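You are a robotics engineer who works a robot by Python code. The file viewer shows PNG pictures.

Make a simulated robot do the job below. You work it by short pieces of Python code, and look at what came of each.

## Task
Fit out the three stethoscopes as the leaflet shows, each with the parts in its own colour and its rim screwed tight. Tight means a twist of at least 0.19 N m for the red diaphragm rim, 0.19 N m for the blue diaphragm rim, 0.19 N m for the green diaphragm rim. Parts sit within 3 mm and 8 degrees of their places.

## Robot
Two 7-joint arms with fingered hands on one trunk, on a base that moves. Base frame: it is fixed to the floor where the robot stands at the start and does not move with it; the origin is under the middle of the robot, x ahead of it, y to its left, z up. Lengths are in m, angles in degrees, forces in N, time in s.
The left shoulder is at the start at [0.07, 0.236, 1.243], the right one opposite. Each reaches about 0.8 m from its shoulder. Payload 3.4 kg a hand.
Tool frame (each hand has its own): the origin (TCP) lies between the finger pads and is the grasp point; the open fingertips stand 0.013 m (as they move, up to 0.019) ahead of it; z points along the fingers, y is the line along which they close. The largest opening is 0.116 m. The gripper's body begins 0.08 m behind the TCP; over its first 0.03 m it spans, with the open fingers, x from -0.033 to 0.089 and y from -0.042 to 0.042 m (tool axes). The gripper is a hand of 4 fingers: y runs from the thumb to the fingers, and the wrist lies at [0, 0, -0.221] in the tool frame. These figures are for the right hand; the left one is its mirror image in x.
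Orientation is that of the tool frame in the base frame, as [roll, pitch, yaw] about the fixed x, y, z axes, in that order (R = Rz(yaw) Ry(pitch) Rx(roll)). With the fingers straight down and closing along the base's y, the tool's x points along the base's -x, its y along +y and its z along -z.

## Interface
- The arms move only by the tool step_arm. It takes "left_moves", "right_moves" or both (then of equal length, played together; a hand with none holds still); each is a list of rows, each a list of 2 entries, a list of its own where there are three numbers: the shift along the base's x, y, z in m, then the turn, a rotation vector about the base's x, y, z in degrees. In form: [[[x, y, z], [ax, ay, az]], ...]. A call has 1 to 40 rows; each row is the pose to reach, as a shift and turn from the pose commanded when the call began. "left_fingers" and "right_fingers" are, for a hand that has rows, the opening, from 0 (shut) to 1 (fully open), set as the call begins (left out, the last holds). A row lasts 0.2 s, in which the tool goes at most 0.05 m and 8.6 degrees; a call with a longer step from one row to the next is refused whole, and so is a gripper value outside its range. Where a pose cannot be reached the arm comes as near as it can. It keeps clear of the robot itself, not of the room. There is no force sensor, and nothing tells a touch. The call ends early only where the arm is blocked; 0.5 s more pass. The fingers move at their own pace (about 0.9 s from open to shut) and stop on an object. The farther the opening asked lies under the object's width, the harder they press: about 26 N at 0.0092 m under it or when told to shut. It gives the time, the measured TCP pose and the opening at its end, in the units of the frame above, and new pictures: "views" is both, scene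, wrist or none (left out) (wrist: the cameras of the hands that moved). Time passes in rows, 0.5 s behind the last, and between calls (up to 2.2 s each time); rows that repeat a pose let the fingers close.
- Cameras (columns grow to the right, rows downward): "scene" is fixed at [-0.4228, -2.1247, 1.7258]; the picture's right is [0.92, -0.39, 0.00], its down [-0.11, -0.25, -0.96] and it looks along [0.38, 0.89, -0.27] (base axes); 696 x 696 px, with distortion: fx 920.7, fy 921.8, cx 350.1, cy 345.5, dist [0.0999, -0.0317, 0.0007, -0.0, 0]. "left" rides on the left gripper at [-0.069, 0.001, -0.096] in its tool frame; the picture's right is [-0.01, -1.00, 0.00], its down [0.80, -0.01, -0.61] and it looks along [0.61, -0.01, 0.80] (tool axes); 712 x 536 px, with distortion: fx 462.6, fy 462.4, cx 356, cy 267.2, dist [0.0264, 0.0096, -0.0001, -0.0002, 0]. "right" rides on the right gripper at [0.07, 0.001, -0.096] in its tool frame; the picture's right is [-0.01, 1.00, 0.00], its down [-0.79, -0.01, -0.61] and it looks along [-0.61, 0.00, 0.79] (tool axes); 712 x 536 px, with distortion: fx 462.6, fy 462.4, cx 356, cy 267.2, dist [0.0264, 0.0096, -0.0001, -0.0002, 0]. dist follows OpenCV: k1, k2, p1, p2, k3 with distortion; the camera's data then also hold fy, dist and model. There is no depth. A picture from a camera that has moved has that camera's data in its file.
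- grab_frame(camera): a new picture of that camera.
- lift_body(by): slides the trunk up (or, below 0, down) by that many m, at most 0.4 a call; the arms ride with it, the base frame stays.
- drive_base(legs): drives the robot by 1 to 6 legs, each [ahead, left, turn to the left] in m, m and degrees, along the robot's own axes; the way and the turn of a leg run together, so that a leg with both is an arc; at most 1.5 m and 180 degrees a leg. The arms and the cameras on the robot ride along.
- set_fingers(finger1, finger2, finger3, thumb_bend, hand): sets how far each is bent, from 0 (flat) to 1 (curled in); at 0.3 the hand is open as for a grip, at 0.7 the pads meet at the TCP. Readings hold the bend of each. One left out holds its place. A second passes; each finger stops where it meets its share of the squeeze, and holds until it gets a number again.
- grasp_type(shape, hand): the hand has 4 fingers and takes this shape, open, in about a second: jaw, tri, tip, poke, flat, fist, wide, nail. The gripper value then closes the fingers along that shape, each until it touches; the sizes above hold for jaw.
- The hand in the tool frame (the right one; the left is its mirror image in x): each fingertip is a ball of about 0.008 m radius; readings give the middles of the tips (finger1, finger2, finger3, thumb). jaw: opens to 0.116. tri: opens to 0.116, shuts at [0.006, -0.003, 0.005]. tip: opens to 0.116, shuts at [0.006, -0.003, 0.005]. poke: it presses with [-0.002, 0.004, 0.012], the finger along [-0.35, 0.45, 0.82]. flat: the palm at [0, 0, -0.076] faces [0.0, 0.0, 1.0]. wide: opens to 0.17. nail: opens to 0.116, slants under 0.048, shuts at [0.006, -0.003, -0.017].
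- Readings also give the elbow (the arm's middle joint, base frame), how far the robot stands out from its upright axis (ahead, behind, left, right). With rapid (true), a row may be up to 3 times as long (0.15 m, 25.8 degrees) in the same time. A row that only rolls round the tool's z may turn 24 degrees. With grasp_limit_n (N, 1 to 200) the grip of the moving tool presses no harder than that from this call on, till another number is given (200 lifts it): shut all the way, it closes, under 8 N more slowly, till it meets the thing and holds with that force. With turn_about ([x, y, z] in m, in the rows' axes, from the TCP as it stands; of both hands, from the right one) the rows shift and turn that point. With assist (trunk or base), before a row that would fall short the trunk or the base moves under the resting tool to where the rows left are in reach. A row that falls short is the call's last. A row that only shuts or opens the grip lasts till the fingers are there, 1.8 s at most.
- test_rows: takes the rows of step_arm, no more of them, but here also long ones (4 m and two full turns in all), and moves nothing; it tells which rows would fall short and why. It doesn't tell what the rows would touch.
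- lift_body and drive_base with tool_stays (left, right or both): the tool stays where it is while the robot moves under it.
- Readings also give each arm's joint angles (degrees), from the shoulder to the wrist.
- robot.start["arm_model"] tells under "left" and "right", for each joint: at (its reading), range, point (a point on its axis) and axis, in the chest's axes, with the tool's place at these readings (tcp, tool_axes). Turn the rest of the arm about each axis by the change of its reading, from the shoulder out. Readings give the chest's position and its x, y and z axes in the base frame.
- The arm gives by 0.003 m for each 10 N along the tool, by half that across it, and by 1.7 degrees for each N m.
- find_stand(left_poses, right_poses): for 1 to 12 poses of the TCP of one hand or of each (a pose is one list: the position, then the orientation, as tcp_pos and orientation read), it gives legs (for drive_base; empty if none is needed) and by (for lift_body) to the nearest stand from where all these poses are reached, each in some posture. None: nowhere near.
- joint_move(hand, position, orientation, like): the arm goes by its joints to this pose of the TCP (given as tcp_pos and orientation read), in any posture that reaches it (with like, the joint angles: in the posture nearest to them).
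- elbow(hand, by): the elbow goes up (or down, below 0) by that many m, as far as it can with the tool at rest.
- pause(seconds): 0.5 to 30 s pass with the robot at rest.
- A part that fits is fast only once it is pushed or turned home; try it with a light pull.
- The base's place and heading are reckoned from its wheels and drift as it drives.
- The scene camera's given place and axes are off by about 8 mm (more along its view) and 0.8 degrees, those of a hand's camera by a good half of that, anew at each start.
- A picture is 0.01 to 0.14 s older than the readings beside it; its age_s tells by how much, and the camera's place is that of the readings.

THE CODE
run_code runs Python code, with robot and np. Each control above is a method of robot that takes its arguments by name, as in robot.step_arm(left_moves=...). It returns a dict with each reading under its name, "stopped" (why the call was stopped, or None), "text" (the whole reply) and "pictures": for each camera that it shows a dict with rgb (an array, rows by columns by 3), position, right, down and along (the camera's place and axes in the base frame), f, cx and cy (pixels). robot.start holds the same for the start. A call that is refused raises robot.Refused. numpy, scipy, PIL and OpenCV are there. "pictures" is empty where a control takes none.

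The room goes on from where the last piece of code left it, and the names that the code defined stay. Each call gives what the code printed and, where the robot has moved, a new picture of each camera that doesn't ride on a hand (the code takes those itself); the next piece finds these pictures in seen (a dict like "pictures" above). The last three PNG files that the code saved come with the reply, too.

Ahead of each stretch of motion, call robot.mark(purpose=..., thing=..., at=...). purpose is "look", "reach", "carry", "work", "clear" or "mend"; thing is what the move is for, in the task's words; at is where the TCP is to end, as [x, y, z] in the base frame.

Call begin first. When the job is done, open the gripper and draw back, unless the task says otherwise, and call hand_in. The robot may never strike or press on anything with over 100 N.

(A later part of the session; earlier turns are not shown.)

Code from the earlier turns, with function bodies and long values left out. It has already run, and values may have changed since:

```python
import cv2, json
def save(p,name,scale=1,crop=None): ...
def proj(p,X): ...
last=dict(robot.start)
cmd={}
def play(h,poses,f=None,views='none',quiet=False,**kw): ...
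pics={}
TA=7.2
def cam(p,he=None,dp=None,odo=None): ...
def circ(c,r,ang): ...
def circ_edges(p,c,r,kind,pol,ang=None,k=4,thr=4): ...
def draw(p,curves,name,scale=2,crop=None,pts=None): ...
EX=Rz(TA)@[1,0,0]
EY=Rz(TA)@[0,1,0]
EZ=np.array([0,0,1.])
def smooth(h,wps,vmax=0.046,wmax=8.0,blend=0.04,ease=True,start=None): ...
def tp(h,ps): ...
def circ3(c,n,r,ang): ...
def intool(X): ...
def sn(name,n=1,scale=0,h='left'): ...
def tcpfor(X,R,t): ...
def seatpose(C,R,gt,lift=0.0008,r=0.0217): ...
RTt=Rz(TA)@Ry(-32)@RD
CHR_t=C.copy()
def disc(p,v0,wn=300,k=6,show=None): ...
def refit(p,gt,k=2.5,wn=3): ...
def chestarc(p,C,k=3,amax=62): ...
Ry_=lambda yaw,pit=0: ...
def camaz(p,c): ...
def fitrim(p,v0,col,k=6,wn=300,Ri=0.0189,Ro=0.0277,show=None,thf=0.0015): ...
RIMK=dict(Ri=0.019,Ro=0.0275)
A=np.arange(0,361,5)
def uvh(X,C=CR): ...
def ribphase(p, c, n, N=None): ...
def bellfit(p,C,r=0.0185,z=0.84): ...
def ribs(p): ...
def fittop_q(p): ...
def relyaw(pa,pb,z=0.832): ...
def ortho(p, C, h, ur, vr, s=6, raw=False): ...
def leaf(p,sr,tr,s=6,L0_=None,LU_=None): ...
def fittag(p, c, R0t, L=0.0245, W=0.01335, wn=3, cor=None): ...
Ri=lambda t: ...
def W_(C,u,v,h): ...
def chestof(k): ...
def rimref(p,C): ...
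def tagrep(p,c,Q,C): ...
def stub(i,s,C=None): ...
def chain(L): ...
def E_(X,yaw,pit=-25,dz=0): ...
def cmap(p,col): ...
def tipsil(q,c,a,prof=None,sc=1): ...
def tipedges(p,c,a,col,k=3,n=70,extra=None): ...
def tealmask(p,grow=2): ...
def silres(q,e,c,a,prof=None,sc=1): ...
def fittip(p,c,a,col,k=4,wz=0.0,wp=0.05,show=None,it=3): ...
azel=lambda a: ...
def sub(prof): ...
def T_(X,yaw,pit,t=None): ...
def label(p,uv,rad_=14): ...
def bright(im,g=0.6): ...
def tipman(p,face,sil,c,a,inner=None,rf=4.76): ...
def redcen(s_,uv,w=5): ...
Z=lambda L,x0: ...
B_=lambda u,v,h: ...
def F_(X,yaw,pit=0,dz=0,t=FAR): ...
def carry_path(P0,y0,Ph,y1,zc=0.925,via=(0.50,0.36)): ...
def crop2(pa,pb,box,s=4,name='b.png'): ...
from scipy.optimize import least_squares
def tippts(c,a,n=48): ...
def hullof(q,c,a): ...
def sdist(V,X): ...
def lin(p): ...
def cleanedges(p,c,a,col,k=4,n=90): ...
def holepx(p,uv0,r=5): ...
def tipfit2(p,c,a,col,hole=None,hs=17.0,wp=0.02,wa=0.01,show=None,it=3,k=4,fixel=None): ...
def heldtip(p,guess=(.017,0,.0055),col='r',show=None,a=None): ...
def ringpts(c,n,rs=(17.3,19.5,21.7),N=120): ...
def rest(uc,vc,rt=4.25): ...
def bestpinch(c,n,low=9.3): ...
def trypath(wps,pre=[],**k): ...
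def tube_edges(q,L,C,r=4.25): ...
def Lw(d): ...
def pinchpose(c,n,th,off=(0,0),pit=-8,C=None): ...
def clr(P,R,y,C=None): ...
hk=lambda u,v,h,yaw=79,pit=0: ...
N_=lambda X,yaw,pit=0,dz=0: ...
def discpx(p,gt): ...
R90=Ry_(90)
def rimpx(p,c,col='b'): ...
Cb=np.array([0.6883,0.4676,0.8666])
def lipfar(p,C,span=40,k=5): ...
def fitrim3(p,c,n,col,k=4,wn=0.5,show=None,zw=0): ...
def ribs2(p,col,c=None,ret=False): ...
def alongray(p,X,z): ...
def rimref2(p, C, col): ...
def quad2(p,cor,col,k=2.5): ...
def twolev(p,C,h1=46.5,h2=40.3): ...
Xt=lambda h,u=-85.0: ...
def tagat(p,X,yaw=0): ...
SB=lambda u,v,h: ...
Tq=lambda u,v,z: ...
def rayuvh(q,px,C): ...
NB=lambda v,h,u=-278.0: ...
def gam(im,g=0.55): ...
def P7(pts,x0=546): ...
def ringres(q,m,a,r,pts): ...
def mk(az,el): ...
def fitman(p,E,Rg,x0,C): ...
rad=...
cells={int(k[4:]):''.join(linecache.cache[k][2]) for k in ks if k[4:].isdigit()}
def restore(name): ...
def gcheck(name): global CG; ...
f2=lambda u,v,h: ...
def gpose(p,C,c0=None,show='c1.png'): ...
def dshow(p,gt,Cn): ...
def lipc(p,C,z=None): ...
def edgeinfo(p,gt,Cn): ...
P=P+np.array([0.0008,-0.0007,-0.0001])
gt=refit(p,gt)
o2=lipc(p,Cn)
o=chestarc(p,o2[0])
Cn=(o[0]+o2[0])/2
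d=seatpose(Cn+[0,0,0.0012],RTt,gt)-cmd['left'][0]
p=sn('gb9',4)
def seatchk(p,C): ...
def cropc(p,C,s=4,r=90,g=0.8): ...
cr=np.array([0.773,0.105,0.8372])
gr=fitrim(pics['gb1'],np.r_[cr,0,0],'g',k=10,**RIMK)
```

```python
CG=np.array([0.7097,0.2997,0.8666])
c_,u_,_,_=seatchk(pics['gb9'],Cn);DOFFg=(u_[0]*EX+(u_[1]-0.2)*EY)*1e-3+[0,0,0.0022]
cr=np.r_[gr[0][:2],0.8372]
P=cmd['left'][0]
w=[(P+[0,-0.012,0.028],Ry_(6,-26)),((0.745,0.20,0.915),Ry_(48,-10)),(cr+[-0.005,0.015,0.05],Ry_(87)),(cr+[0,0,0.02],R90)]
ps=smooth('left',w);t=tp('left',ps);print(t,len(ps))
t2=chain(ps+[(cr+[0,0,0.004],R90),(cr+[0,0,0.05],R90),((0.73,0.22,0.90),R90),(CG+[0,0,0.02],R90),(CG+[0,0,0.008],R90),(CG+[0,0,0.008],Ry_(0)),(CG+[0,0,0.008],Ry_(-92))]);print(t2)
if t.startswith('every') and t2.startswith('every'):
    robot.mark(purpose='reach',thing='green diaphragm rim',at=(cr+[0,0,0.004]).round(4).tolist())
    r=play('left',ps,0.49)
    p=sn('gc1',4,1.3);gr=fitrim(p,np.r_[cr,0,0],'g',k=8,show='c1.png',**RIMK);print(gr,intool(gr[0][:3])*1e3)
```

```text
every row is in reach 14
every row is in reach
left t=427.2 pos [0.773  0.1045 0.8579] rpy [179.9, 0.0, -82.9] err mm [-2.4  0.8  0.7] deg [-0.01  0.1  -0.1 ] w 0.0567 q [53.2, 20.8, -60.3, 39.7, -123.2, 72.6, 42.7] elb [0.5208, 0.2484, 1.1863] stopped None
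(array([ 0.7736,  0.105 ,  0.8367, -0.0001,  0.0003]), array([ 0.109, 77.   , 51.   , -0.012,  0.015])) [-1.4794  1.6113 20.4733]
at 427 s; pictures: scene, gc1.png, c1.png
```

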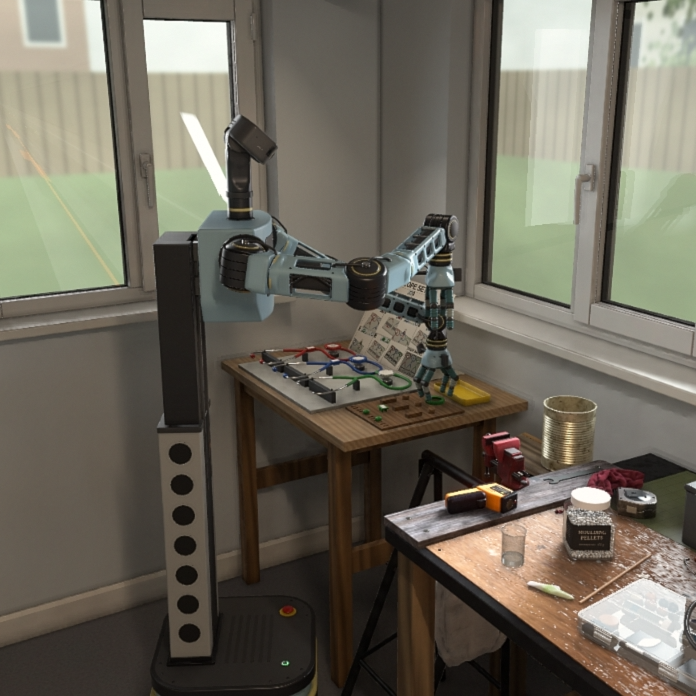

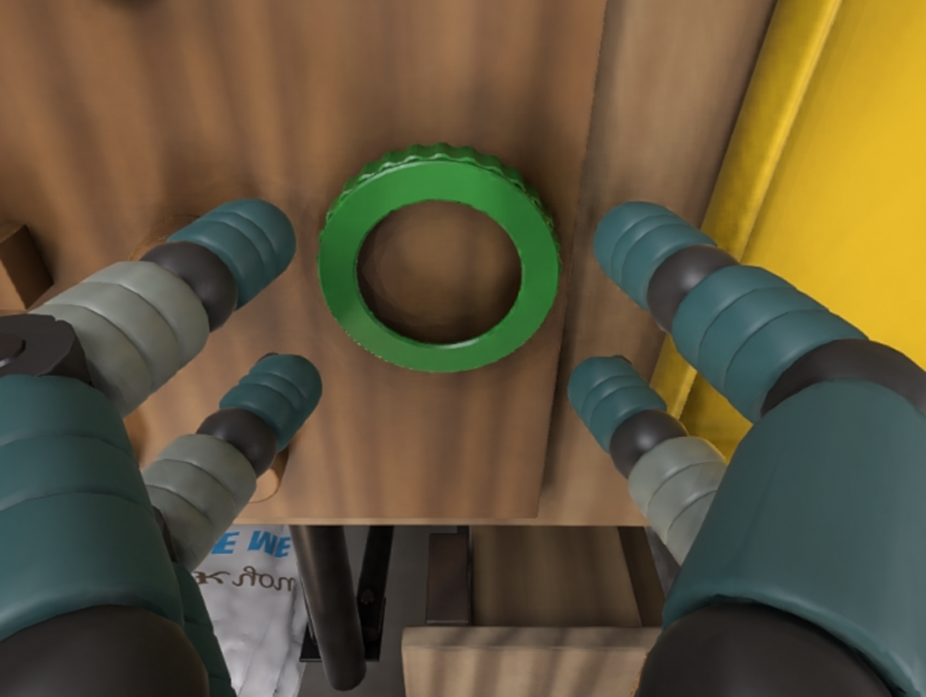

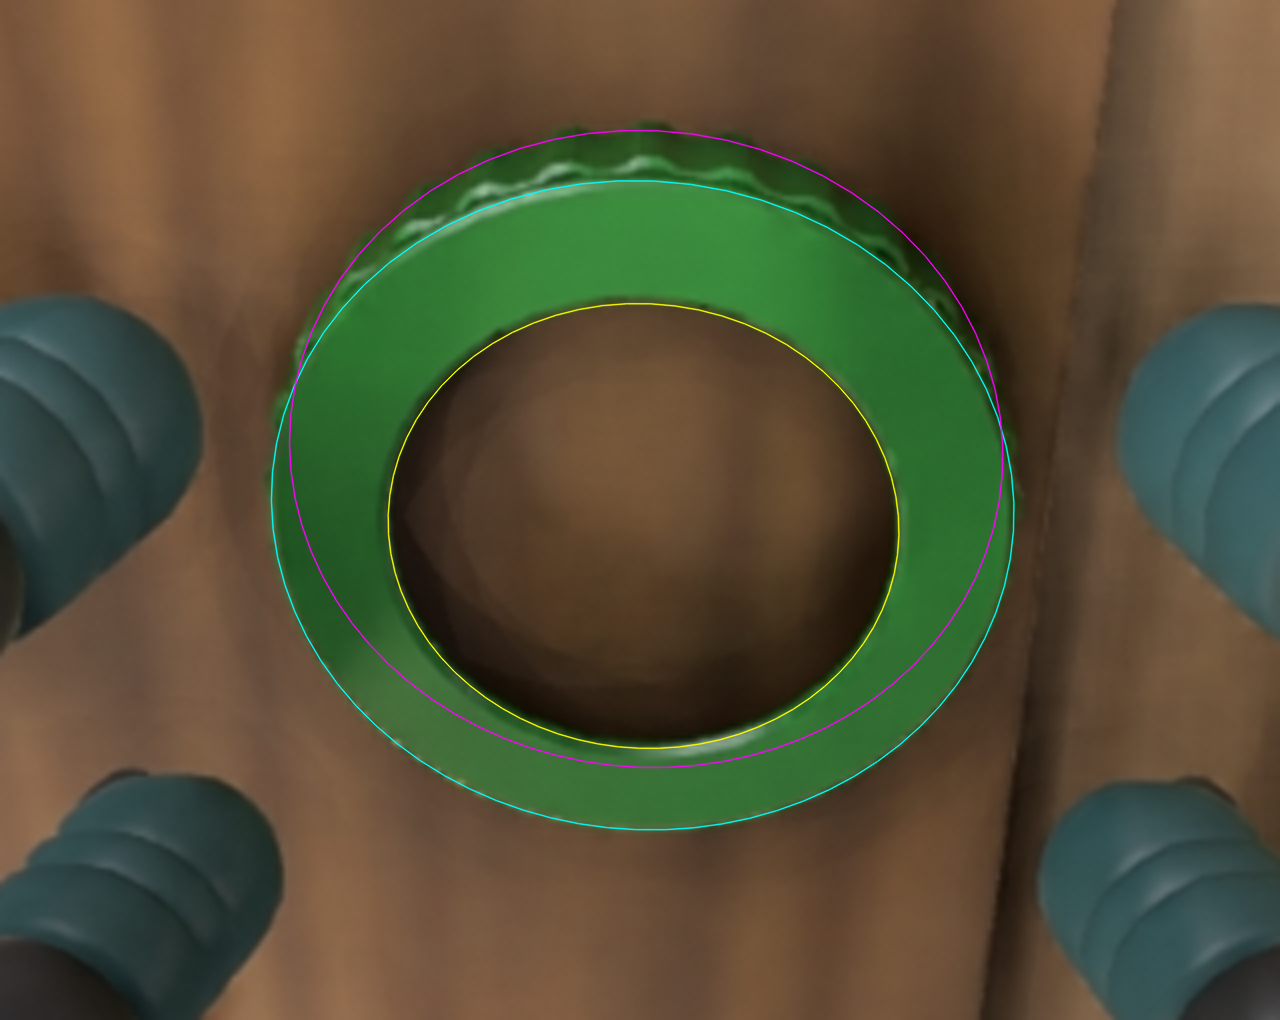

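```python
Pr=np.r_[gr[0][:2]+[0.0002,-0.0003],0.8410]
r=play('left',[(Pr+[0,0,z],R90) for z in (0.007,0.002,0)],0.49)
p=sn('gc2',4);g1=fitrim(p,gr[0],'g',k=5,**RIMK);print(g1,intool(g1[0][:3])*1e3,last['left_fingertips'])
for k_ in ('m3','m4','m5','m6'):
    pp=pics[k_];P_,R_=pp['cmd'];gg=fitrim(pp,np.r_[P_+R_@np.array([0,0.0005,0.0045]),0,0],'b',k=5,wn=1,**RIMK);print(k_,P_,(R_.T@(gg[0][:3]-P_)*1e3).round(2),gg[0][3:].round(3))
```

```text
left t=428.3 pos [0.771  0.1038 0.841 ] rpy [179.9, 0.1, -82.8] err mm [-2.8 -0.9  0. ] deg [0.09 0.11 0.  ] w 0.0565 q [53.0, 18.4, -60.4, 34.2, -122.9, 69.8, 40.4] elb [0.5214, 0.2425, 1.1847] stopped None
(array([ 0.7736,  0.1046,  0.8368, -0.0001,  0.0004]), array([ 0.083, 63.   , 51.   , -0.025,  0.015])) [0.0287 0.2064 4.1542] [[-0.0193, 0.0367, 0.004], [0.0184, 0.0357, 0.0053], [0.0193, -0.0363, 0.005], [-0.0185, -0.0372, 0.0038]]
m3 [0.7656 0.1705 0.8415] [0.33 0.44 5.02] [-0.003  0.03 ]
m4 [0.7653 0.1704 0.8403] [0.71 0.59 5.22] [-0.008  0.034]
m5 [0.7653 0.1704 0.8483] [0.59 1.09 5.12] [-0.02   0.044]
m6 [0.6892 0.4679 0.8871] [-0.27  0.76  3.78] [-0.011  0.06 ]
at 428 s; pictures: scene
```

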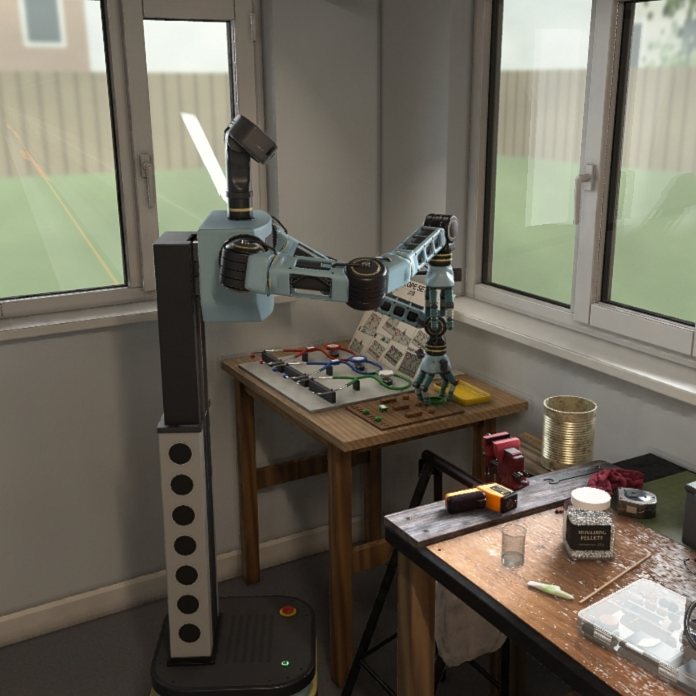

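```python
Pr=Pr+np.array([0,0,-0.0005])
r=play('left',[(Pr,R90)],0.34,grasp_limit_n=2)
p=sn('gc3',4);g1=fitrim(p,g1[0],'g',k=5,**RIMK);print(g1,intool(g1[0][:3])*1e3,last['left_fingertips'])
a0=rimpx(p,g1[0][:3],'g')
robot.mark(purpose='carry',thing='green diaphragm rim',at=(CG+[0,0,0.0125]).round(4).tolist())
r=play('left',[(Pr+[0,0,z],R90) for z in (0.002,0.008)])
p=sn('gc4',4);g2=fitrim(p,np.r_[g1[0][:3]+[0,0,0.008],0,0.015],'g',k=5,wn=1,show='c1.png',**RIMK);print(g2,intool(g2[0][:3])*1e3,last['left_fingertips'])
print(a0,rimpx(p,g2[0][:3],'g'))
```

```text
left t=429.3 pos [0.7709 0.1039 0.8413] rpy [179.8, 0.1, -82.9] err mm [-2.9 -0.8  0.8] deg [ 0.07  0.21 -0.1 ] w 0.0439 q [53.2, 18.2, -60.4, 33.8, -122.8, 69.8, 40.1] elb [0.52, 0.2384, 1.1833] stopped None
(array([ 0.7731,  0.1045,  0.836 , -0.0001,  0.0005]), array([ 0.084, 67.   , 36.   ,  0.004,  0.002])) [0.083  0.6802 4.5189] [[-0.0193, 0.0298, 0.005], [0.0192, 0.0307, 0.0052], [0.0187, -0.03, 0.0045], [-0.0188, -0.0291, 0.0048]]
left t=430.3 pos [0.7707 0.1053 0.8489] rpy [180.0, 0.0, -82.8] err mm [-3.1  0.6  0.4] deg [-0.  0.  0.] w 0.0428 q [52.7, 20.2, -60.5, 38.0, -123.0, 71.3, 42.0] elb [0.5222, 0.2499, 1.1845] stopped None
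(array([ 0.7728,  0.1046,  0.8444, -0.0079, -0.0023]), array([ 0.164, 79.   , 36.   ,  0.165, -0.083])) [-0.0659  0.9995  4.0886] [[-0.0188, 0.03, 0.004], [0.0192, 0.0307, 0.0052], [0.0192, -0.0295, 0.0038], [-0.0188, -0.0291, 0.0048]]
[339.23 242.38 112.25 137.38] [337.95 243.15 113.4  138.5 ]
at 430 s; pictures: scene, c1.png
```

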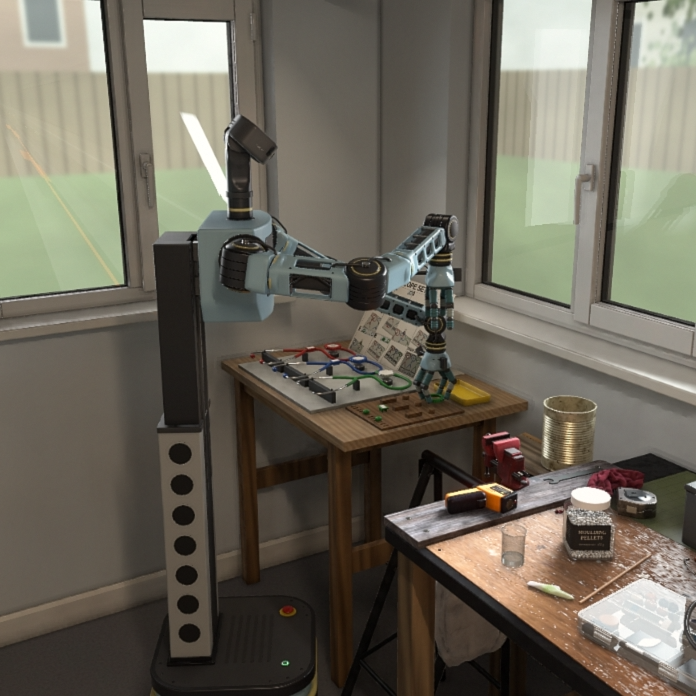

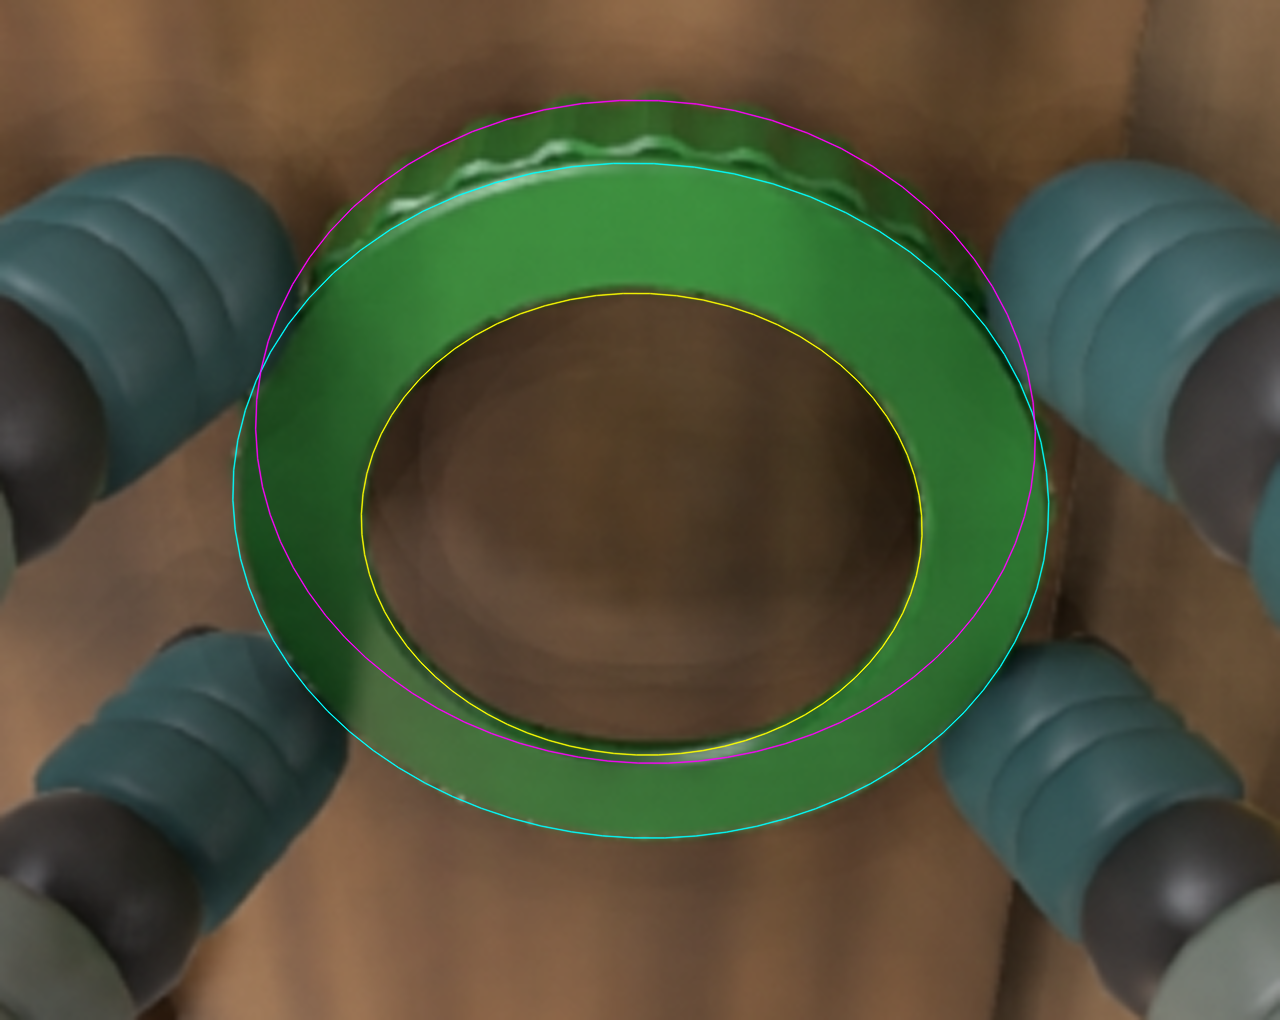

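```python
rt=np.array([0.0,0.0009,0.0042])
Ph=tcpfor(CG+[0,0,0.0035+0.009+0.0035],R90,rt)
P=cmd['left'][0]
ps=smooth('left',[(np.r_[P[0]-0.008,P[1]+0.03,0.893],R90),(Ph+[0.010,-0.03,0.012],R90),(Ph,R90)],vmax=0.049,blend=0.02)
t=tp('left',ps);print(t,len(ps))
if t.startswith('every'):
    r=play('left',ps)
    p=sn('gc5',4);P=cmd['left'][0]
    c,n=fitrim3(p,P+R90@rt,EZ,'g');print(intool(c)*1e3,(R90.T@n).round(3),last['left_fingertips'])
    o=lipfar(p,CG,k=5);print(o[:3],uvh(o[0],CG),'rim',uvh(c,o[0]))
    q=cam(p);draw(p,[proj(q,circ(o[0]+[0,0,0.0035],0.0241,A)),proj(q,circ(o[0]+DOFFg,0.0218,A)),proj(q,circ3(c,n,0.019,A))],'c1.png',4,(190,110,500,350))
```

```text
every row is in reach 6
left t=432.2 pos [0.7066 0.2986 0.887 ] rpy [180.0, -0.1, -82.8] err mm [-4.  -1.2  0.2] deg [-0.1  -0.01 -0.  ] w 0.0425 q [32.9, 63.3, -54.2, 83.2, -111.3, 70.3, 43.7] elb [0.46, 0.4483, 1.2217] stopped None
[-0.1224  0.8104  4.2352] [-0.038 -0.008 -0.999] [[-0.0188, 0.0302, 0.0043], [0.0192, 0.0307, 0.0052], [0.0189, -0.0285, 0.0041], [-0.0188, -0.0291, 0.0048]]
Traceback (most recent call last):
  File "code262", line 5, in lipfar
    s=least_squares(lambda u:(rad(q,e,u,c[2]+0.0035)-0.0242)*1000,c[:2],loss='cauchy',f_scale=0.1,x_scale=1e-3);c[:2]=s.x
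  File "code262", line 5, in <lambda>
    s=least_squares(lambda u:(rad(q,e,u,c[2]+0.0035)-0.0242)*1000,c[:2],loss='cauchy',f_scale=0.1,x_scale=1e-3);c[:2]=s.x
                              ~~~^^^^^^^^^^^^^^^^^^^
  File "code17", line 22, in onzs
    d=rays(p,uv); return p['position']+d*((z-p['position'][2])/d[:,2])[:,None]
  File "code17", line 19, in rays
    n=cv2.undistortPoints(np.array(uv,float).reshape(-1,1,2),K(p),np.array(p['dist'],float)).reshape(-1,2)
      ~~~~~~~~~~~~~~~~~~~^^^^^^^^^^^^^^^^^^^^^^^^^^^^^^^^^^^^^^^^^^^^^^^^^^^^^^^^^^^^^^^^^^^
cv2.error: OpenCV(4.12.0) /io/opencv/modules/calib3d/src/undistort.dispatch.cpp:347: error: (-215:Assertion failed) CV_IS_MAT(_src) && CV_IS_MAT(_dst) && (_src->rows == 1 || _src->cols == 1) && (_dst->rows == 1 || _dst->cols == 1) && _src->cols + _src->rows - 1 == _dst->rows + _dst->cols - 1 && (CV_MAT_TYPE(_src->type) == CV_32FC2 || CV_MAT_TYPE(_src->type) == CV_64FC2) && (CV_MAT_TYPE(_dst->type) == CV_32FC2 || CV_MAT_TYPE(_dst->type) == CV_64FC2) in function 'cvUndistortPointsInternal'
at 432 s; pictures: scene
```

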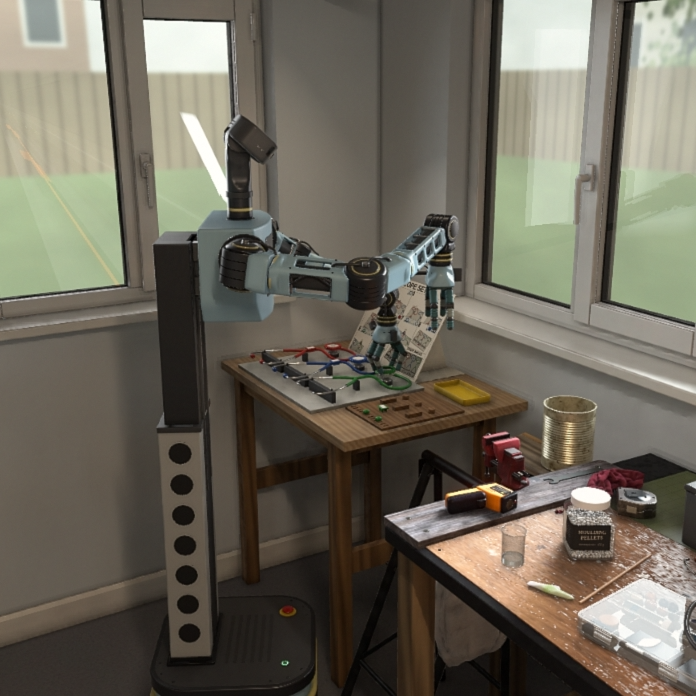

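```python
q=cam(p);draw(p,[proj(q,circ(CG+[0,0,0.0035],0.0241,A)),proj(q,circ(CG+DOFFg,0.0218,A)),proj(q,circ3(c,n,0.019,A))],'c1.png',4,(190,110,500,350))
save(np.hstack([pics[k]['rgb'][170:320,240:440] for k in ('m6','gc5')]),'a.png',4)
```

```text
at 432 s; pictures: c1.png, a.png
```

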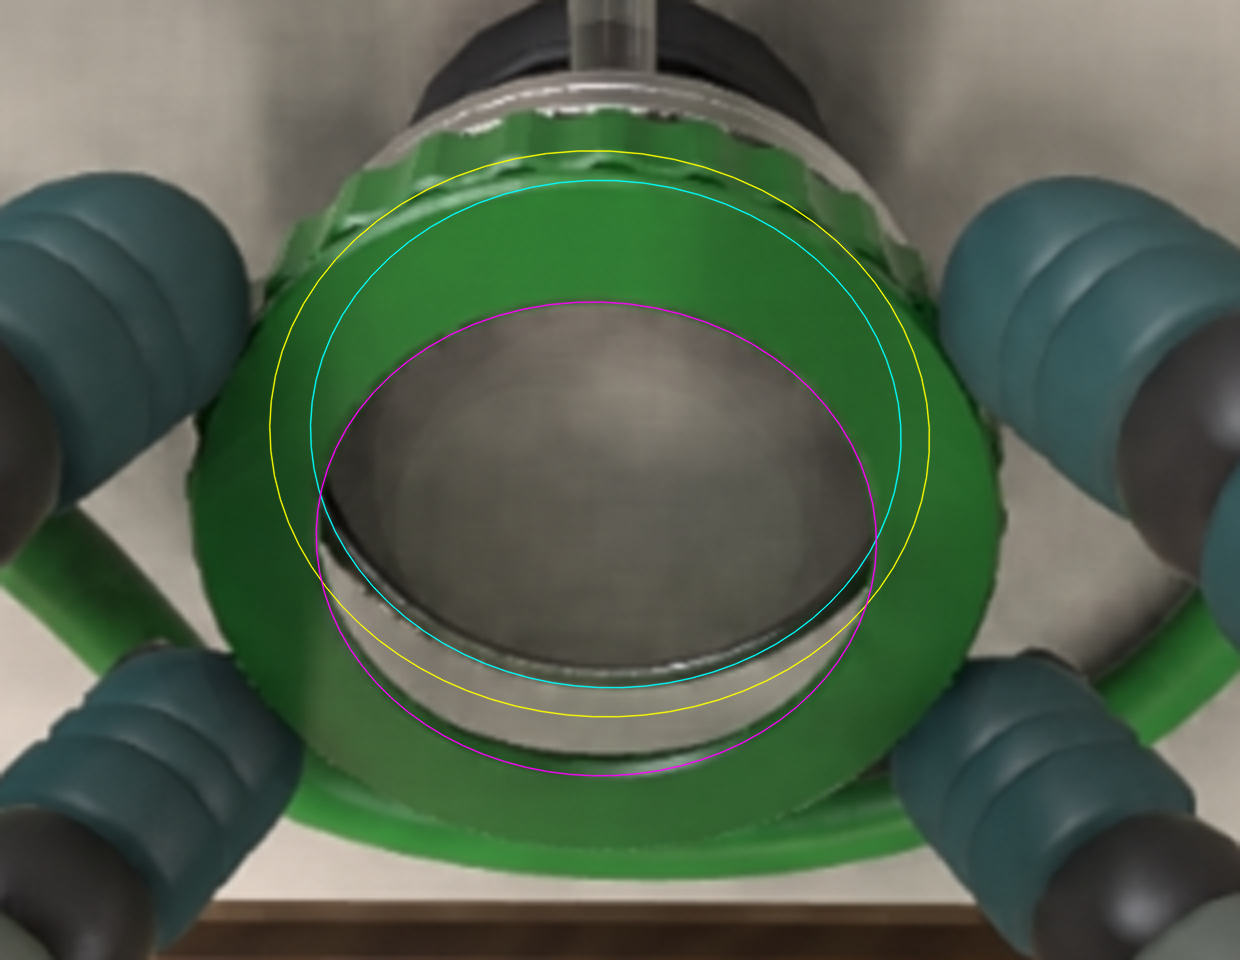

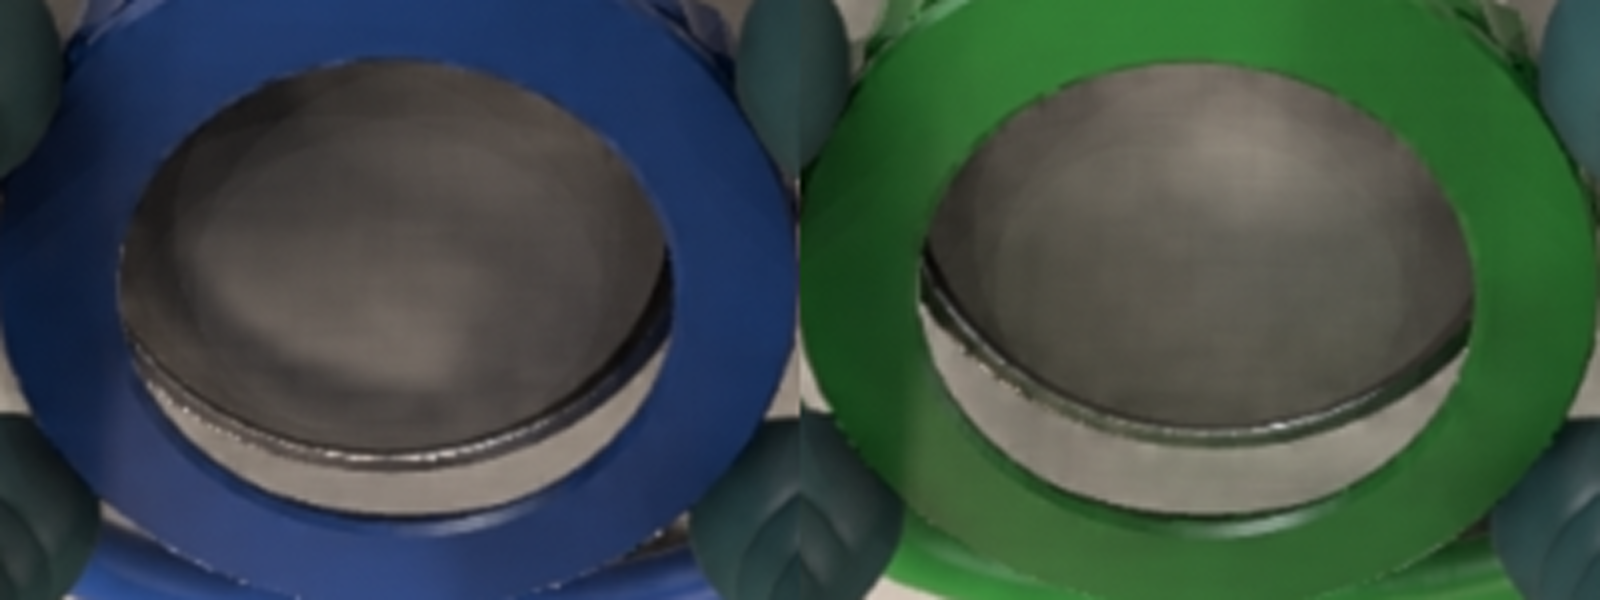

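```python
def nearsil(p,C,dz,k=5,span=(8,28),r_=0.0242):
    q=cam(p);az=camaz(p,C);an=np.r_[np.arange(span[0],span[1],1.),-np.arange(span[0],span[1],1.)]+az
    return circ_edges(q,np.array(C)+[0,0,dz],r_,'gray',-1,an,k,6)
o=lipfar(p,CG+EY*0.0028,k=4);print(o[:3],uvh(o[0],CG),'rim',uvh(c,o[0]))
pb=pics['m6'];ob=lipfar(pb,Cb-EX*0.0005,k=3);print(ob[:3],uvh(ob[0],Cb),pb['tcp'][0]-pb['cmd'][0],p['tcp'][0]-p['cmd'][0])
ims=[]
for pp,C_ in ((pb,ob[0]),(p,o[0])):
    qq=cam(pp);ims.append(draw(pp,[proj(qq,circ(C_+[0,0,dz],0.0242,A)) for dz in (0.0035,-0.0035)],None,3,(230,95,450,310)))
save(np.hstack(ims),'a.png')
```

```text
(array([0.7101, 0.3028, 0.8666]), np.float64(0.04495180237611314), 54) [ 0.8  3.1 36. ] rim [-0.7 -2.9 52. ]
(array([0.6871, 0.468 , 0.8666]), np.float64(0.06201094925730073), 54) [-1.2  0.5 36. ] [-0.0019 -0.0002  0.0005] [-0.004  -0.0012  0.0002]
at 432 s; pictures: a.png
```

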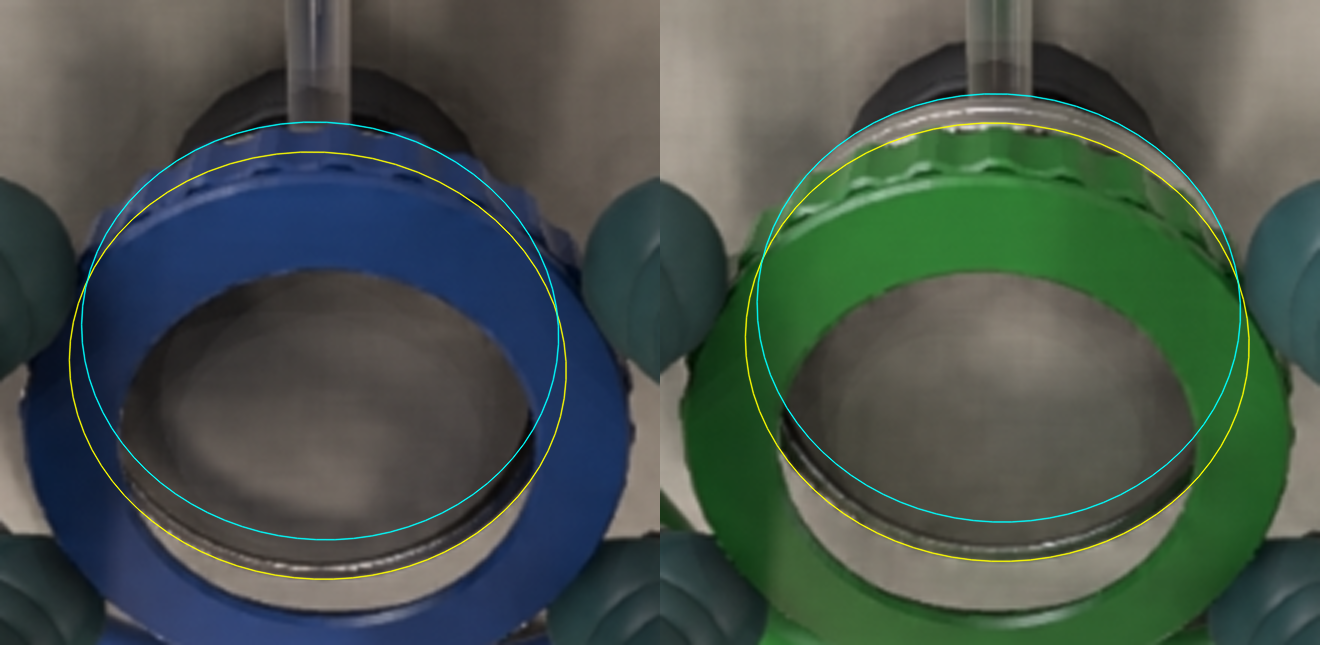

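```python
Cg=o[0].copy()
P=cmd['left'][0]+EX*0.0005+EY*0.0026
r=play('left',[(P,R90),(np.r_[P[:2],0.8850],R90)])
p=sn('gc6',4);P=cmd['left'][0]
c,n=fitrim3(p,P+R90@rt,EZ,'g');print(intool(c)*1e3,(R90.T@n).round(3))
o=lipfar(p,Cg,k=5);print(o[:3],uvh(o[0],Cg),'rim',uvh(c,o[0]))
q=cam(p);draw(p,[proj(q,circ(o[0]+[0,0,0.0035],0.0241,A)),proj(q,circ(o[0]+DOFFg,0.0218,A)),proj(q,circ3(c,n,0.019,A))],'c1.png',4,(190,110,500,350))
```

```text
left t=433.4 pos [0.7073 0.3025 0.8855] rpy [180.0, 0.0, -82.8] err mm [-3.5  0.   0.5] deg [-0.  0.  0.] w 0.0425 q [32.7, 63.4, -54.1, 82.6, -111.0, 70.1, 43.0] elb [0.4604, 0.4438, 1.2209] stopped None
[-0.1742  0.8216  4.3913] [-0.029 -0.029 -0.999]
(array([0.7093, 0.3034, 0.8666]), np.float64(0.0828691462740113), 48) [-0.7  0.6 36. ] rim [ 0.5 -0.9 50. ]
at 433 s; pictures: scene, c1.png
```

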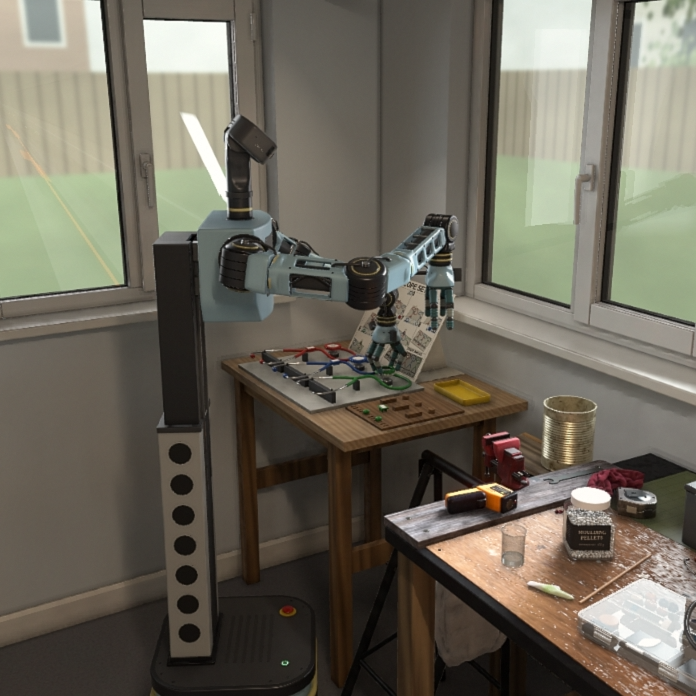

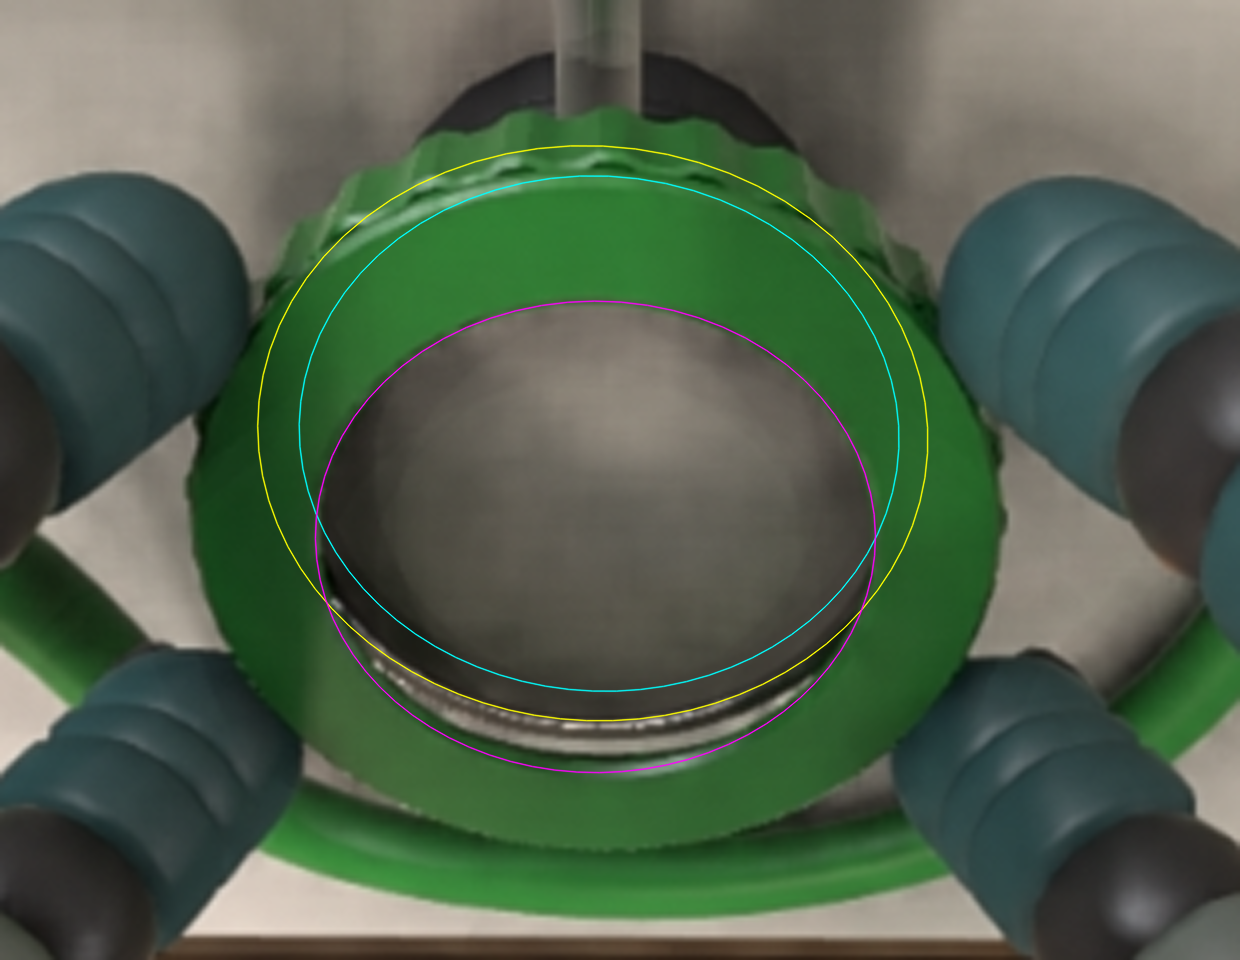

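```python
def lipfar2(p,C,span=28,k=1.8):
    q=cam(p);c_=np.array(C,float)
    for it in range(2):
        az=camaz(p,c_);e=circ_edges(q,c_+[0,0,0.0035],0.0242,'gray',1,az+180+np.arange(-span,span+1,1.5),k,6)
        s_=least_squares(lambda u:(rad(q,e,u,c_[2]+0.0035)-0.0242)*1000,c_[:2],loss='cauchy',f_scale=0.1,x_scale=1e-3);c_[:2]=s_.x
    return c_,np.median(np.abs(s_.fun)),len(e),e
o=lipfar2(p,Cg-EY*0.0011-EX*0.0005);print(o[:3],uvh(o[0],Cg),'rim',uvh(c,o[0]),'rim bottom',uvh(c-n*0.009,o[0]))
q=cam(p);draw(p,[proj(q,circ(o[0]+[0,0,0.0035],0.0242,A))],'c1.png',8,(260,230,420,320),pts=o[3])
# stem centre line as a check on u
im=ortho(p,Cg,30,(-10,10),(25,45),20);save(im,'a.png')
im=ortho(pics['gc5'],Cg,30,(-10,10),(25,45),20);save(im,'b.png')
```

```text
(array([0.7098, 0.3015, 0.8666]), np.float64(0.046021350615942785), 38) [-0.4 -1.3 36. ] rim [ 0.3  1.  50. ] rim bottom [ 0.   0.8 41. ]
at 433 s; pictures: c1.png, a.png, b.png
```

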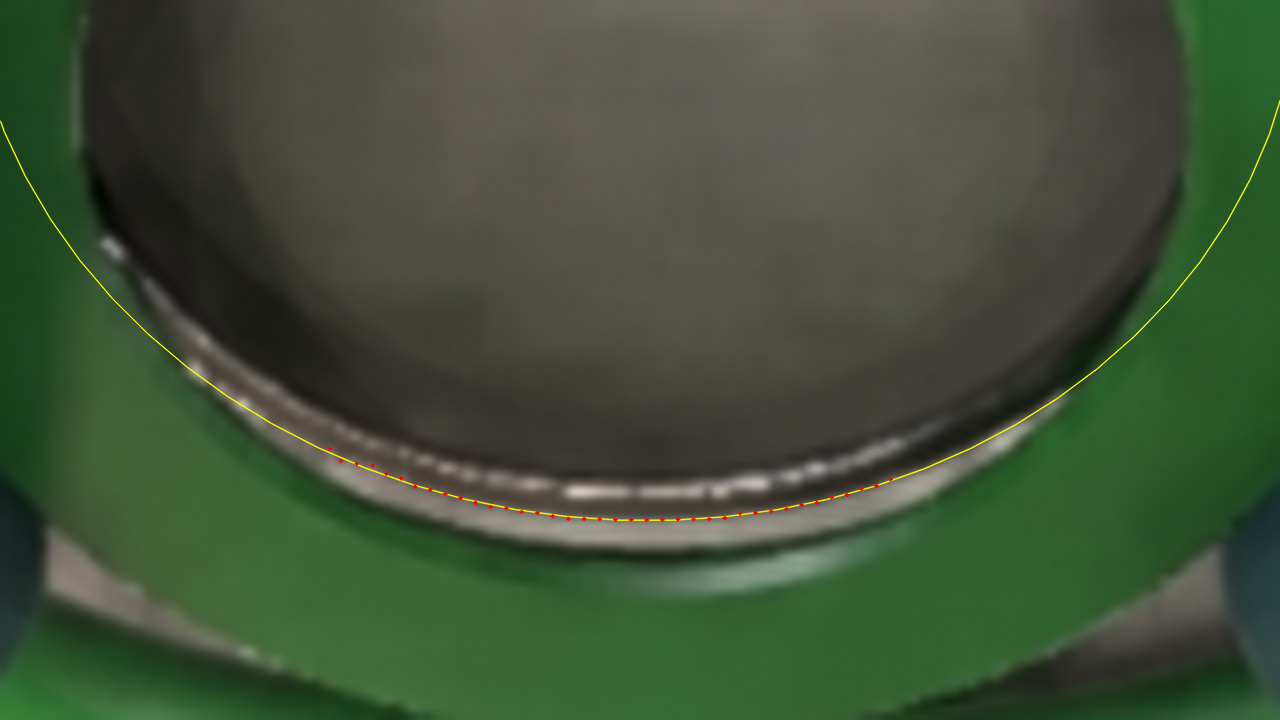

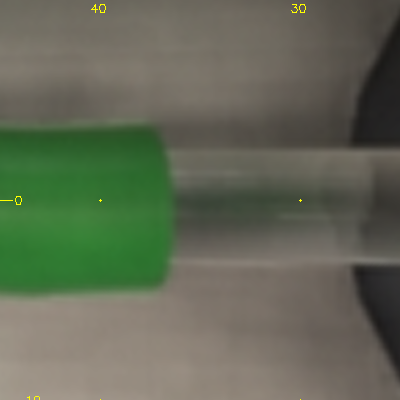

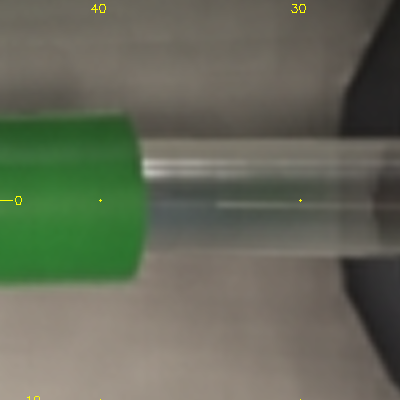

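```python
Cg=o[0].copy()
P=cmd['left'][0]-EY*0.0006
Pl=np.r_[P[:2],0.8790]
r=play('left',[(np.r_[P[:2],z],R90) for z in (0.8832,0.8810,0.8790)])
p=sn('gc7',4);c,n=fitrim3(p,Pl+R90@rt,EZ,'g',show='c1.png');print(intool(c)*1e3,(R90.T@n).round(3),uvh(c,Cg),last['left_fingertips'])
pp=pics['m7'];cb_,nb_=fitrim3(pp,pp['cmd'][0]+R90@rt,EZ,'b');print('blue',R90.T@(cb_-pp['cmd'][0])*1e3,(R90.T@nb_).round(3),uvh(cb_,Cb))
crop2(pics['gc6'],p,(200,120,490,345),2)
```

```text
left t=434.4 pos [0.7085 0.302  0.8785] rpy [179.9, 0.0, -82.8] err mm [-2.3  0.1 -0.5] deg [-0.01  0.1  -0.  ] w 0.0421 q [32.6, 62.6, -54.3, 81.5, -111.3, 69.5, 42.6] elb [0.4559, 0.4427, 1.2158] stopped None
[-0.3942  0.4347  4.4395] [-0.11  -0.041 -0.993] [ 0.7  0.7 44. ] [[-0.0188, 0.0302, 0.0043], [0.0192, 0.0307, 0.0052], [0.0189, -0.0285, 0.0041], [-0.0193, -0.0278, 0.0059]]
blue [0.9584 0.1891 5.8206] [-0.035  0.001 -0.999] [-0.4 -0.8 42.6]
at 434 s; pictures: scene, c1.png, b.png
```

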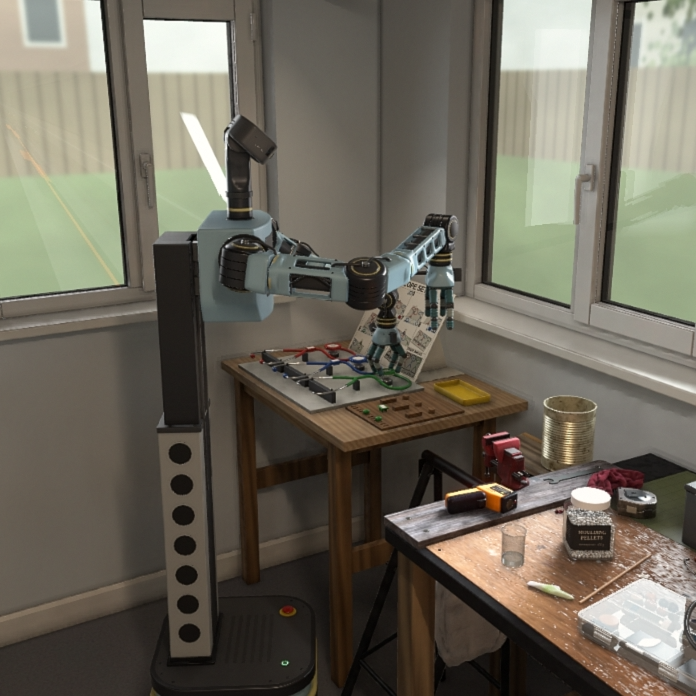

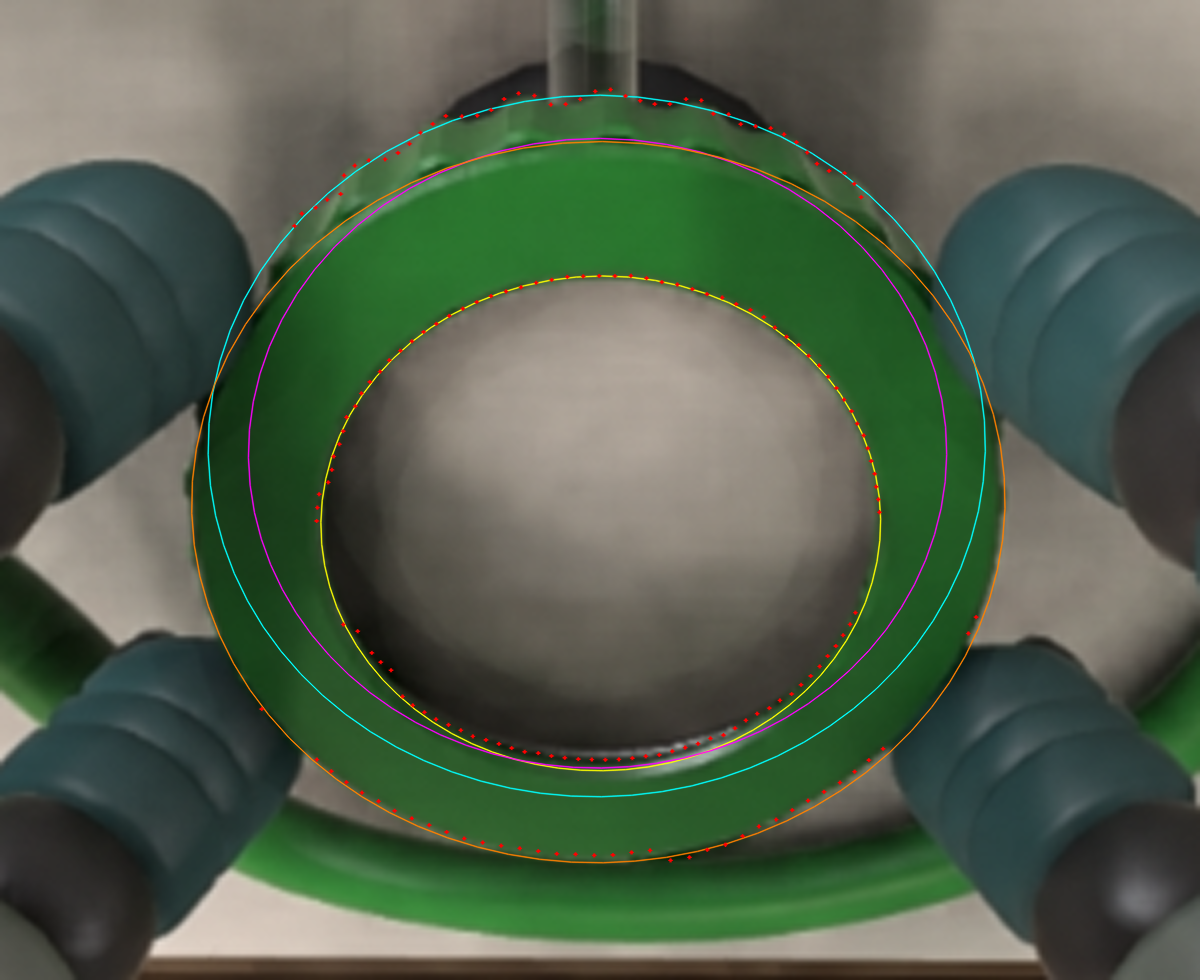

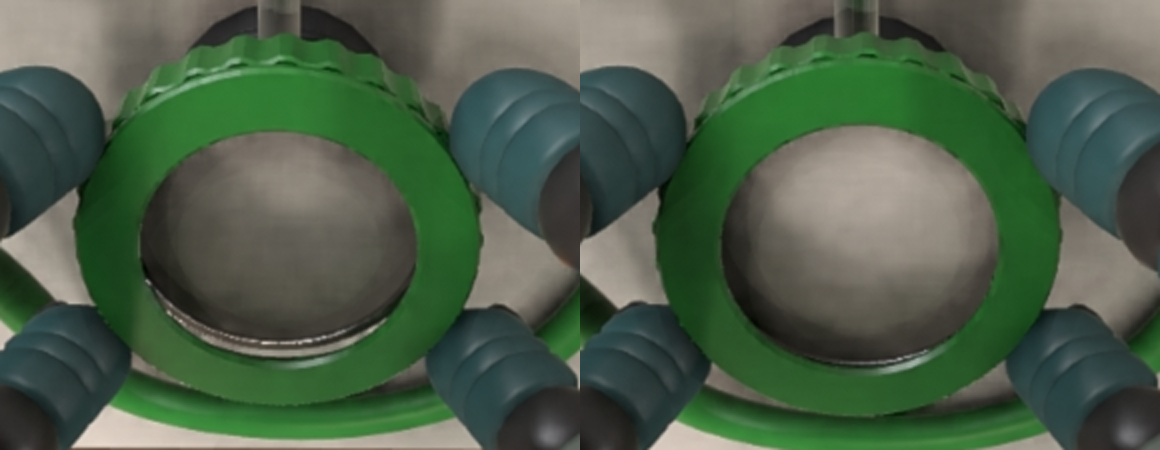

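```python
def tubew(p,C,col,h=30,v=(39,50)):
    im=ortho(p,C,h,(-9,9),v,20,raw=True).astype(float)
    i={'g':1,'b':2,'r':0}[col];G=(im[...,i]-np.delete(im,i,2).max(2))/(im.sum(2)+1)
    pr=G.mean(1);lo=np.r_[pr[:30],pr[-30:]].mean();hi=np.median(pr[130:230]);f_=np.clip((pr-lo)/(hi-lo),0,1)
    idx=np.where(f_>0.5)[0];a_=idx[0]-(f_[idx[0]]-.5)/(f_[idx[0]]-f_[idx[0]-1]);b_=idx[-1]+(f_[idx[-1]]-.5)/(f_[idx[-1]]-f_[idx[-1]+1])
    return round((b_-a_)/20,3),round(9-(a_+b_)/40,2)
for k_,C_,col in (('m6',Cb,'b'),('m7',Cb,'b'),('gc5',Cg,'g'),('gc6',Cg,'g'),('gc7',Cg,'g')): print(k_,tubew(pics[k_],C_,col))
save(np.hstack([gam(cv2.resize(pics[k]['rgb'][60:345,235:455],None,fx=3,fy=3,interpolation=cv2.INTER_CUBIC),0.7) for k in ['m7','gc7']]),'a.png')
save(np.vstack([ortho(pics[k_],C_,39.5,(-14,14),(-40,60),10) for k_,C_ in (('m7',ob[0]),('gc6',Cg),('gc7',Cg))]),'b.png')
```

```text
m6 (np.float64(8.26), np.float64(-1.14))
m7 (np.float64(8.295), np.float64(-0.43))
gc5 (np.float64(8.053), np.float64(0.49))
gc6 (np.float64(8.057), np.float64(0.0))
gc7 (np.float64(8.018), np.float64(-0.12))
at 434 s; pictures: a.png, b.png
```

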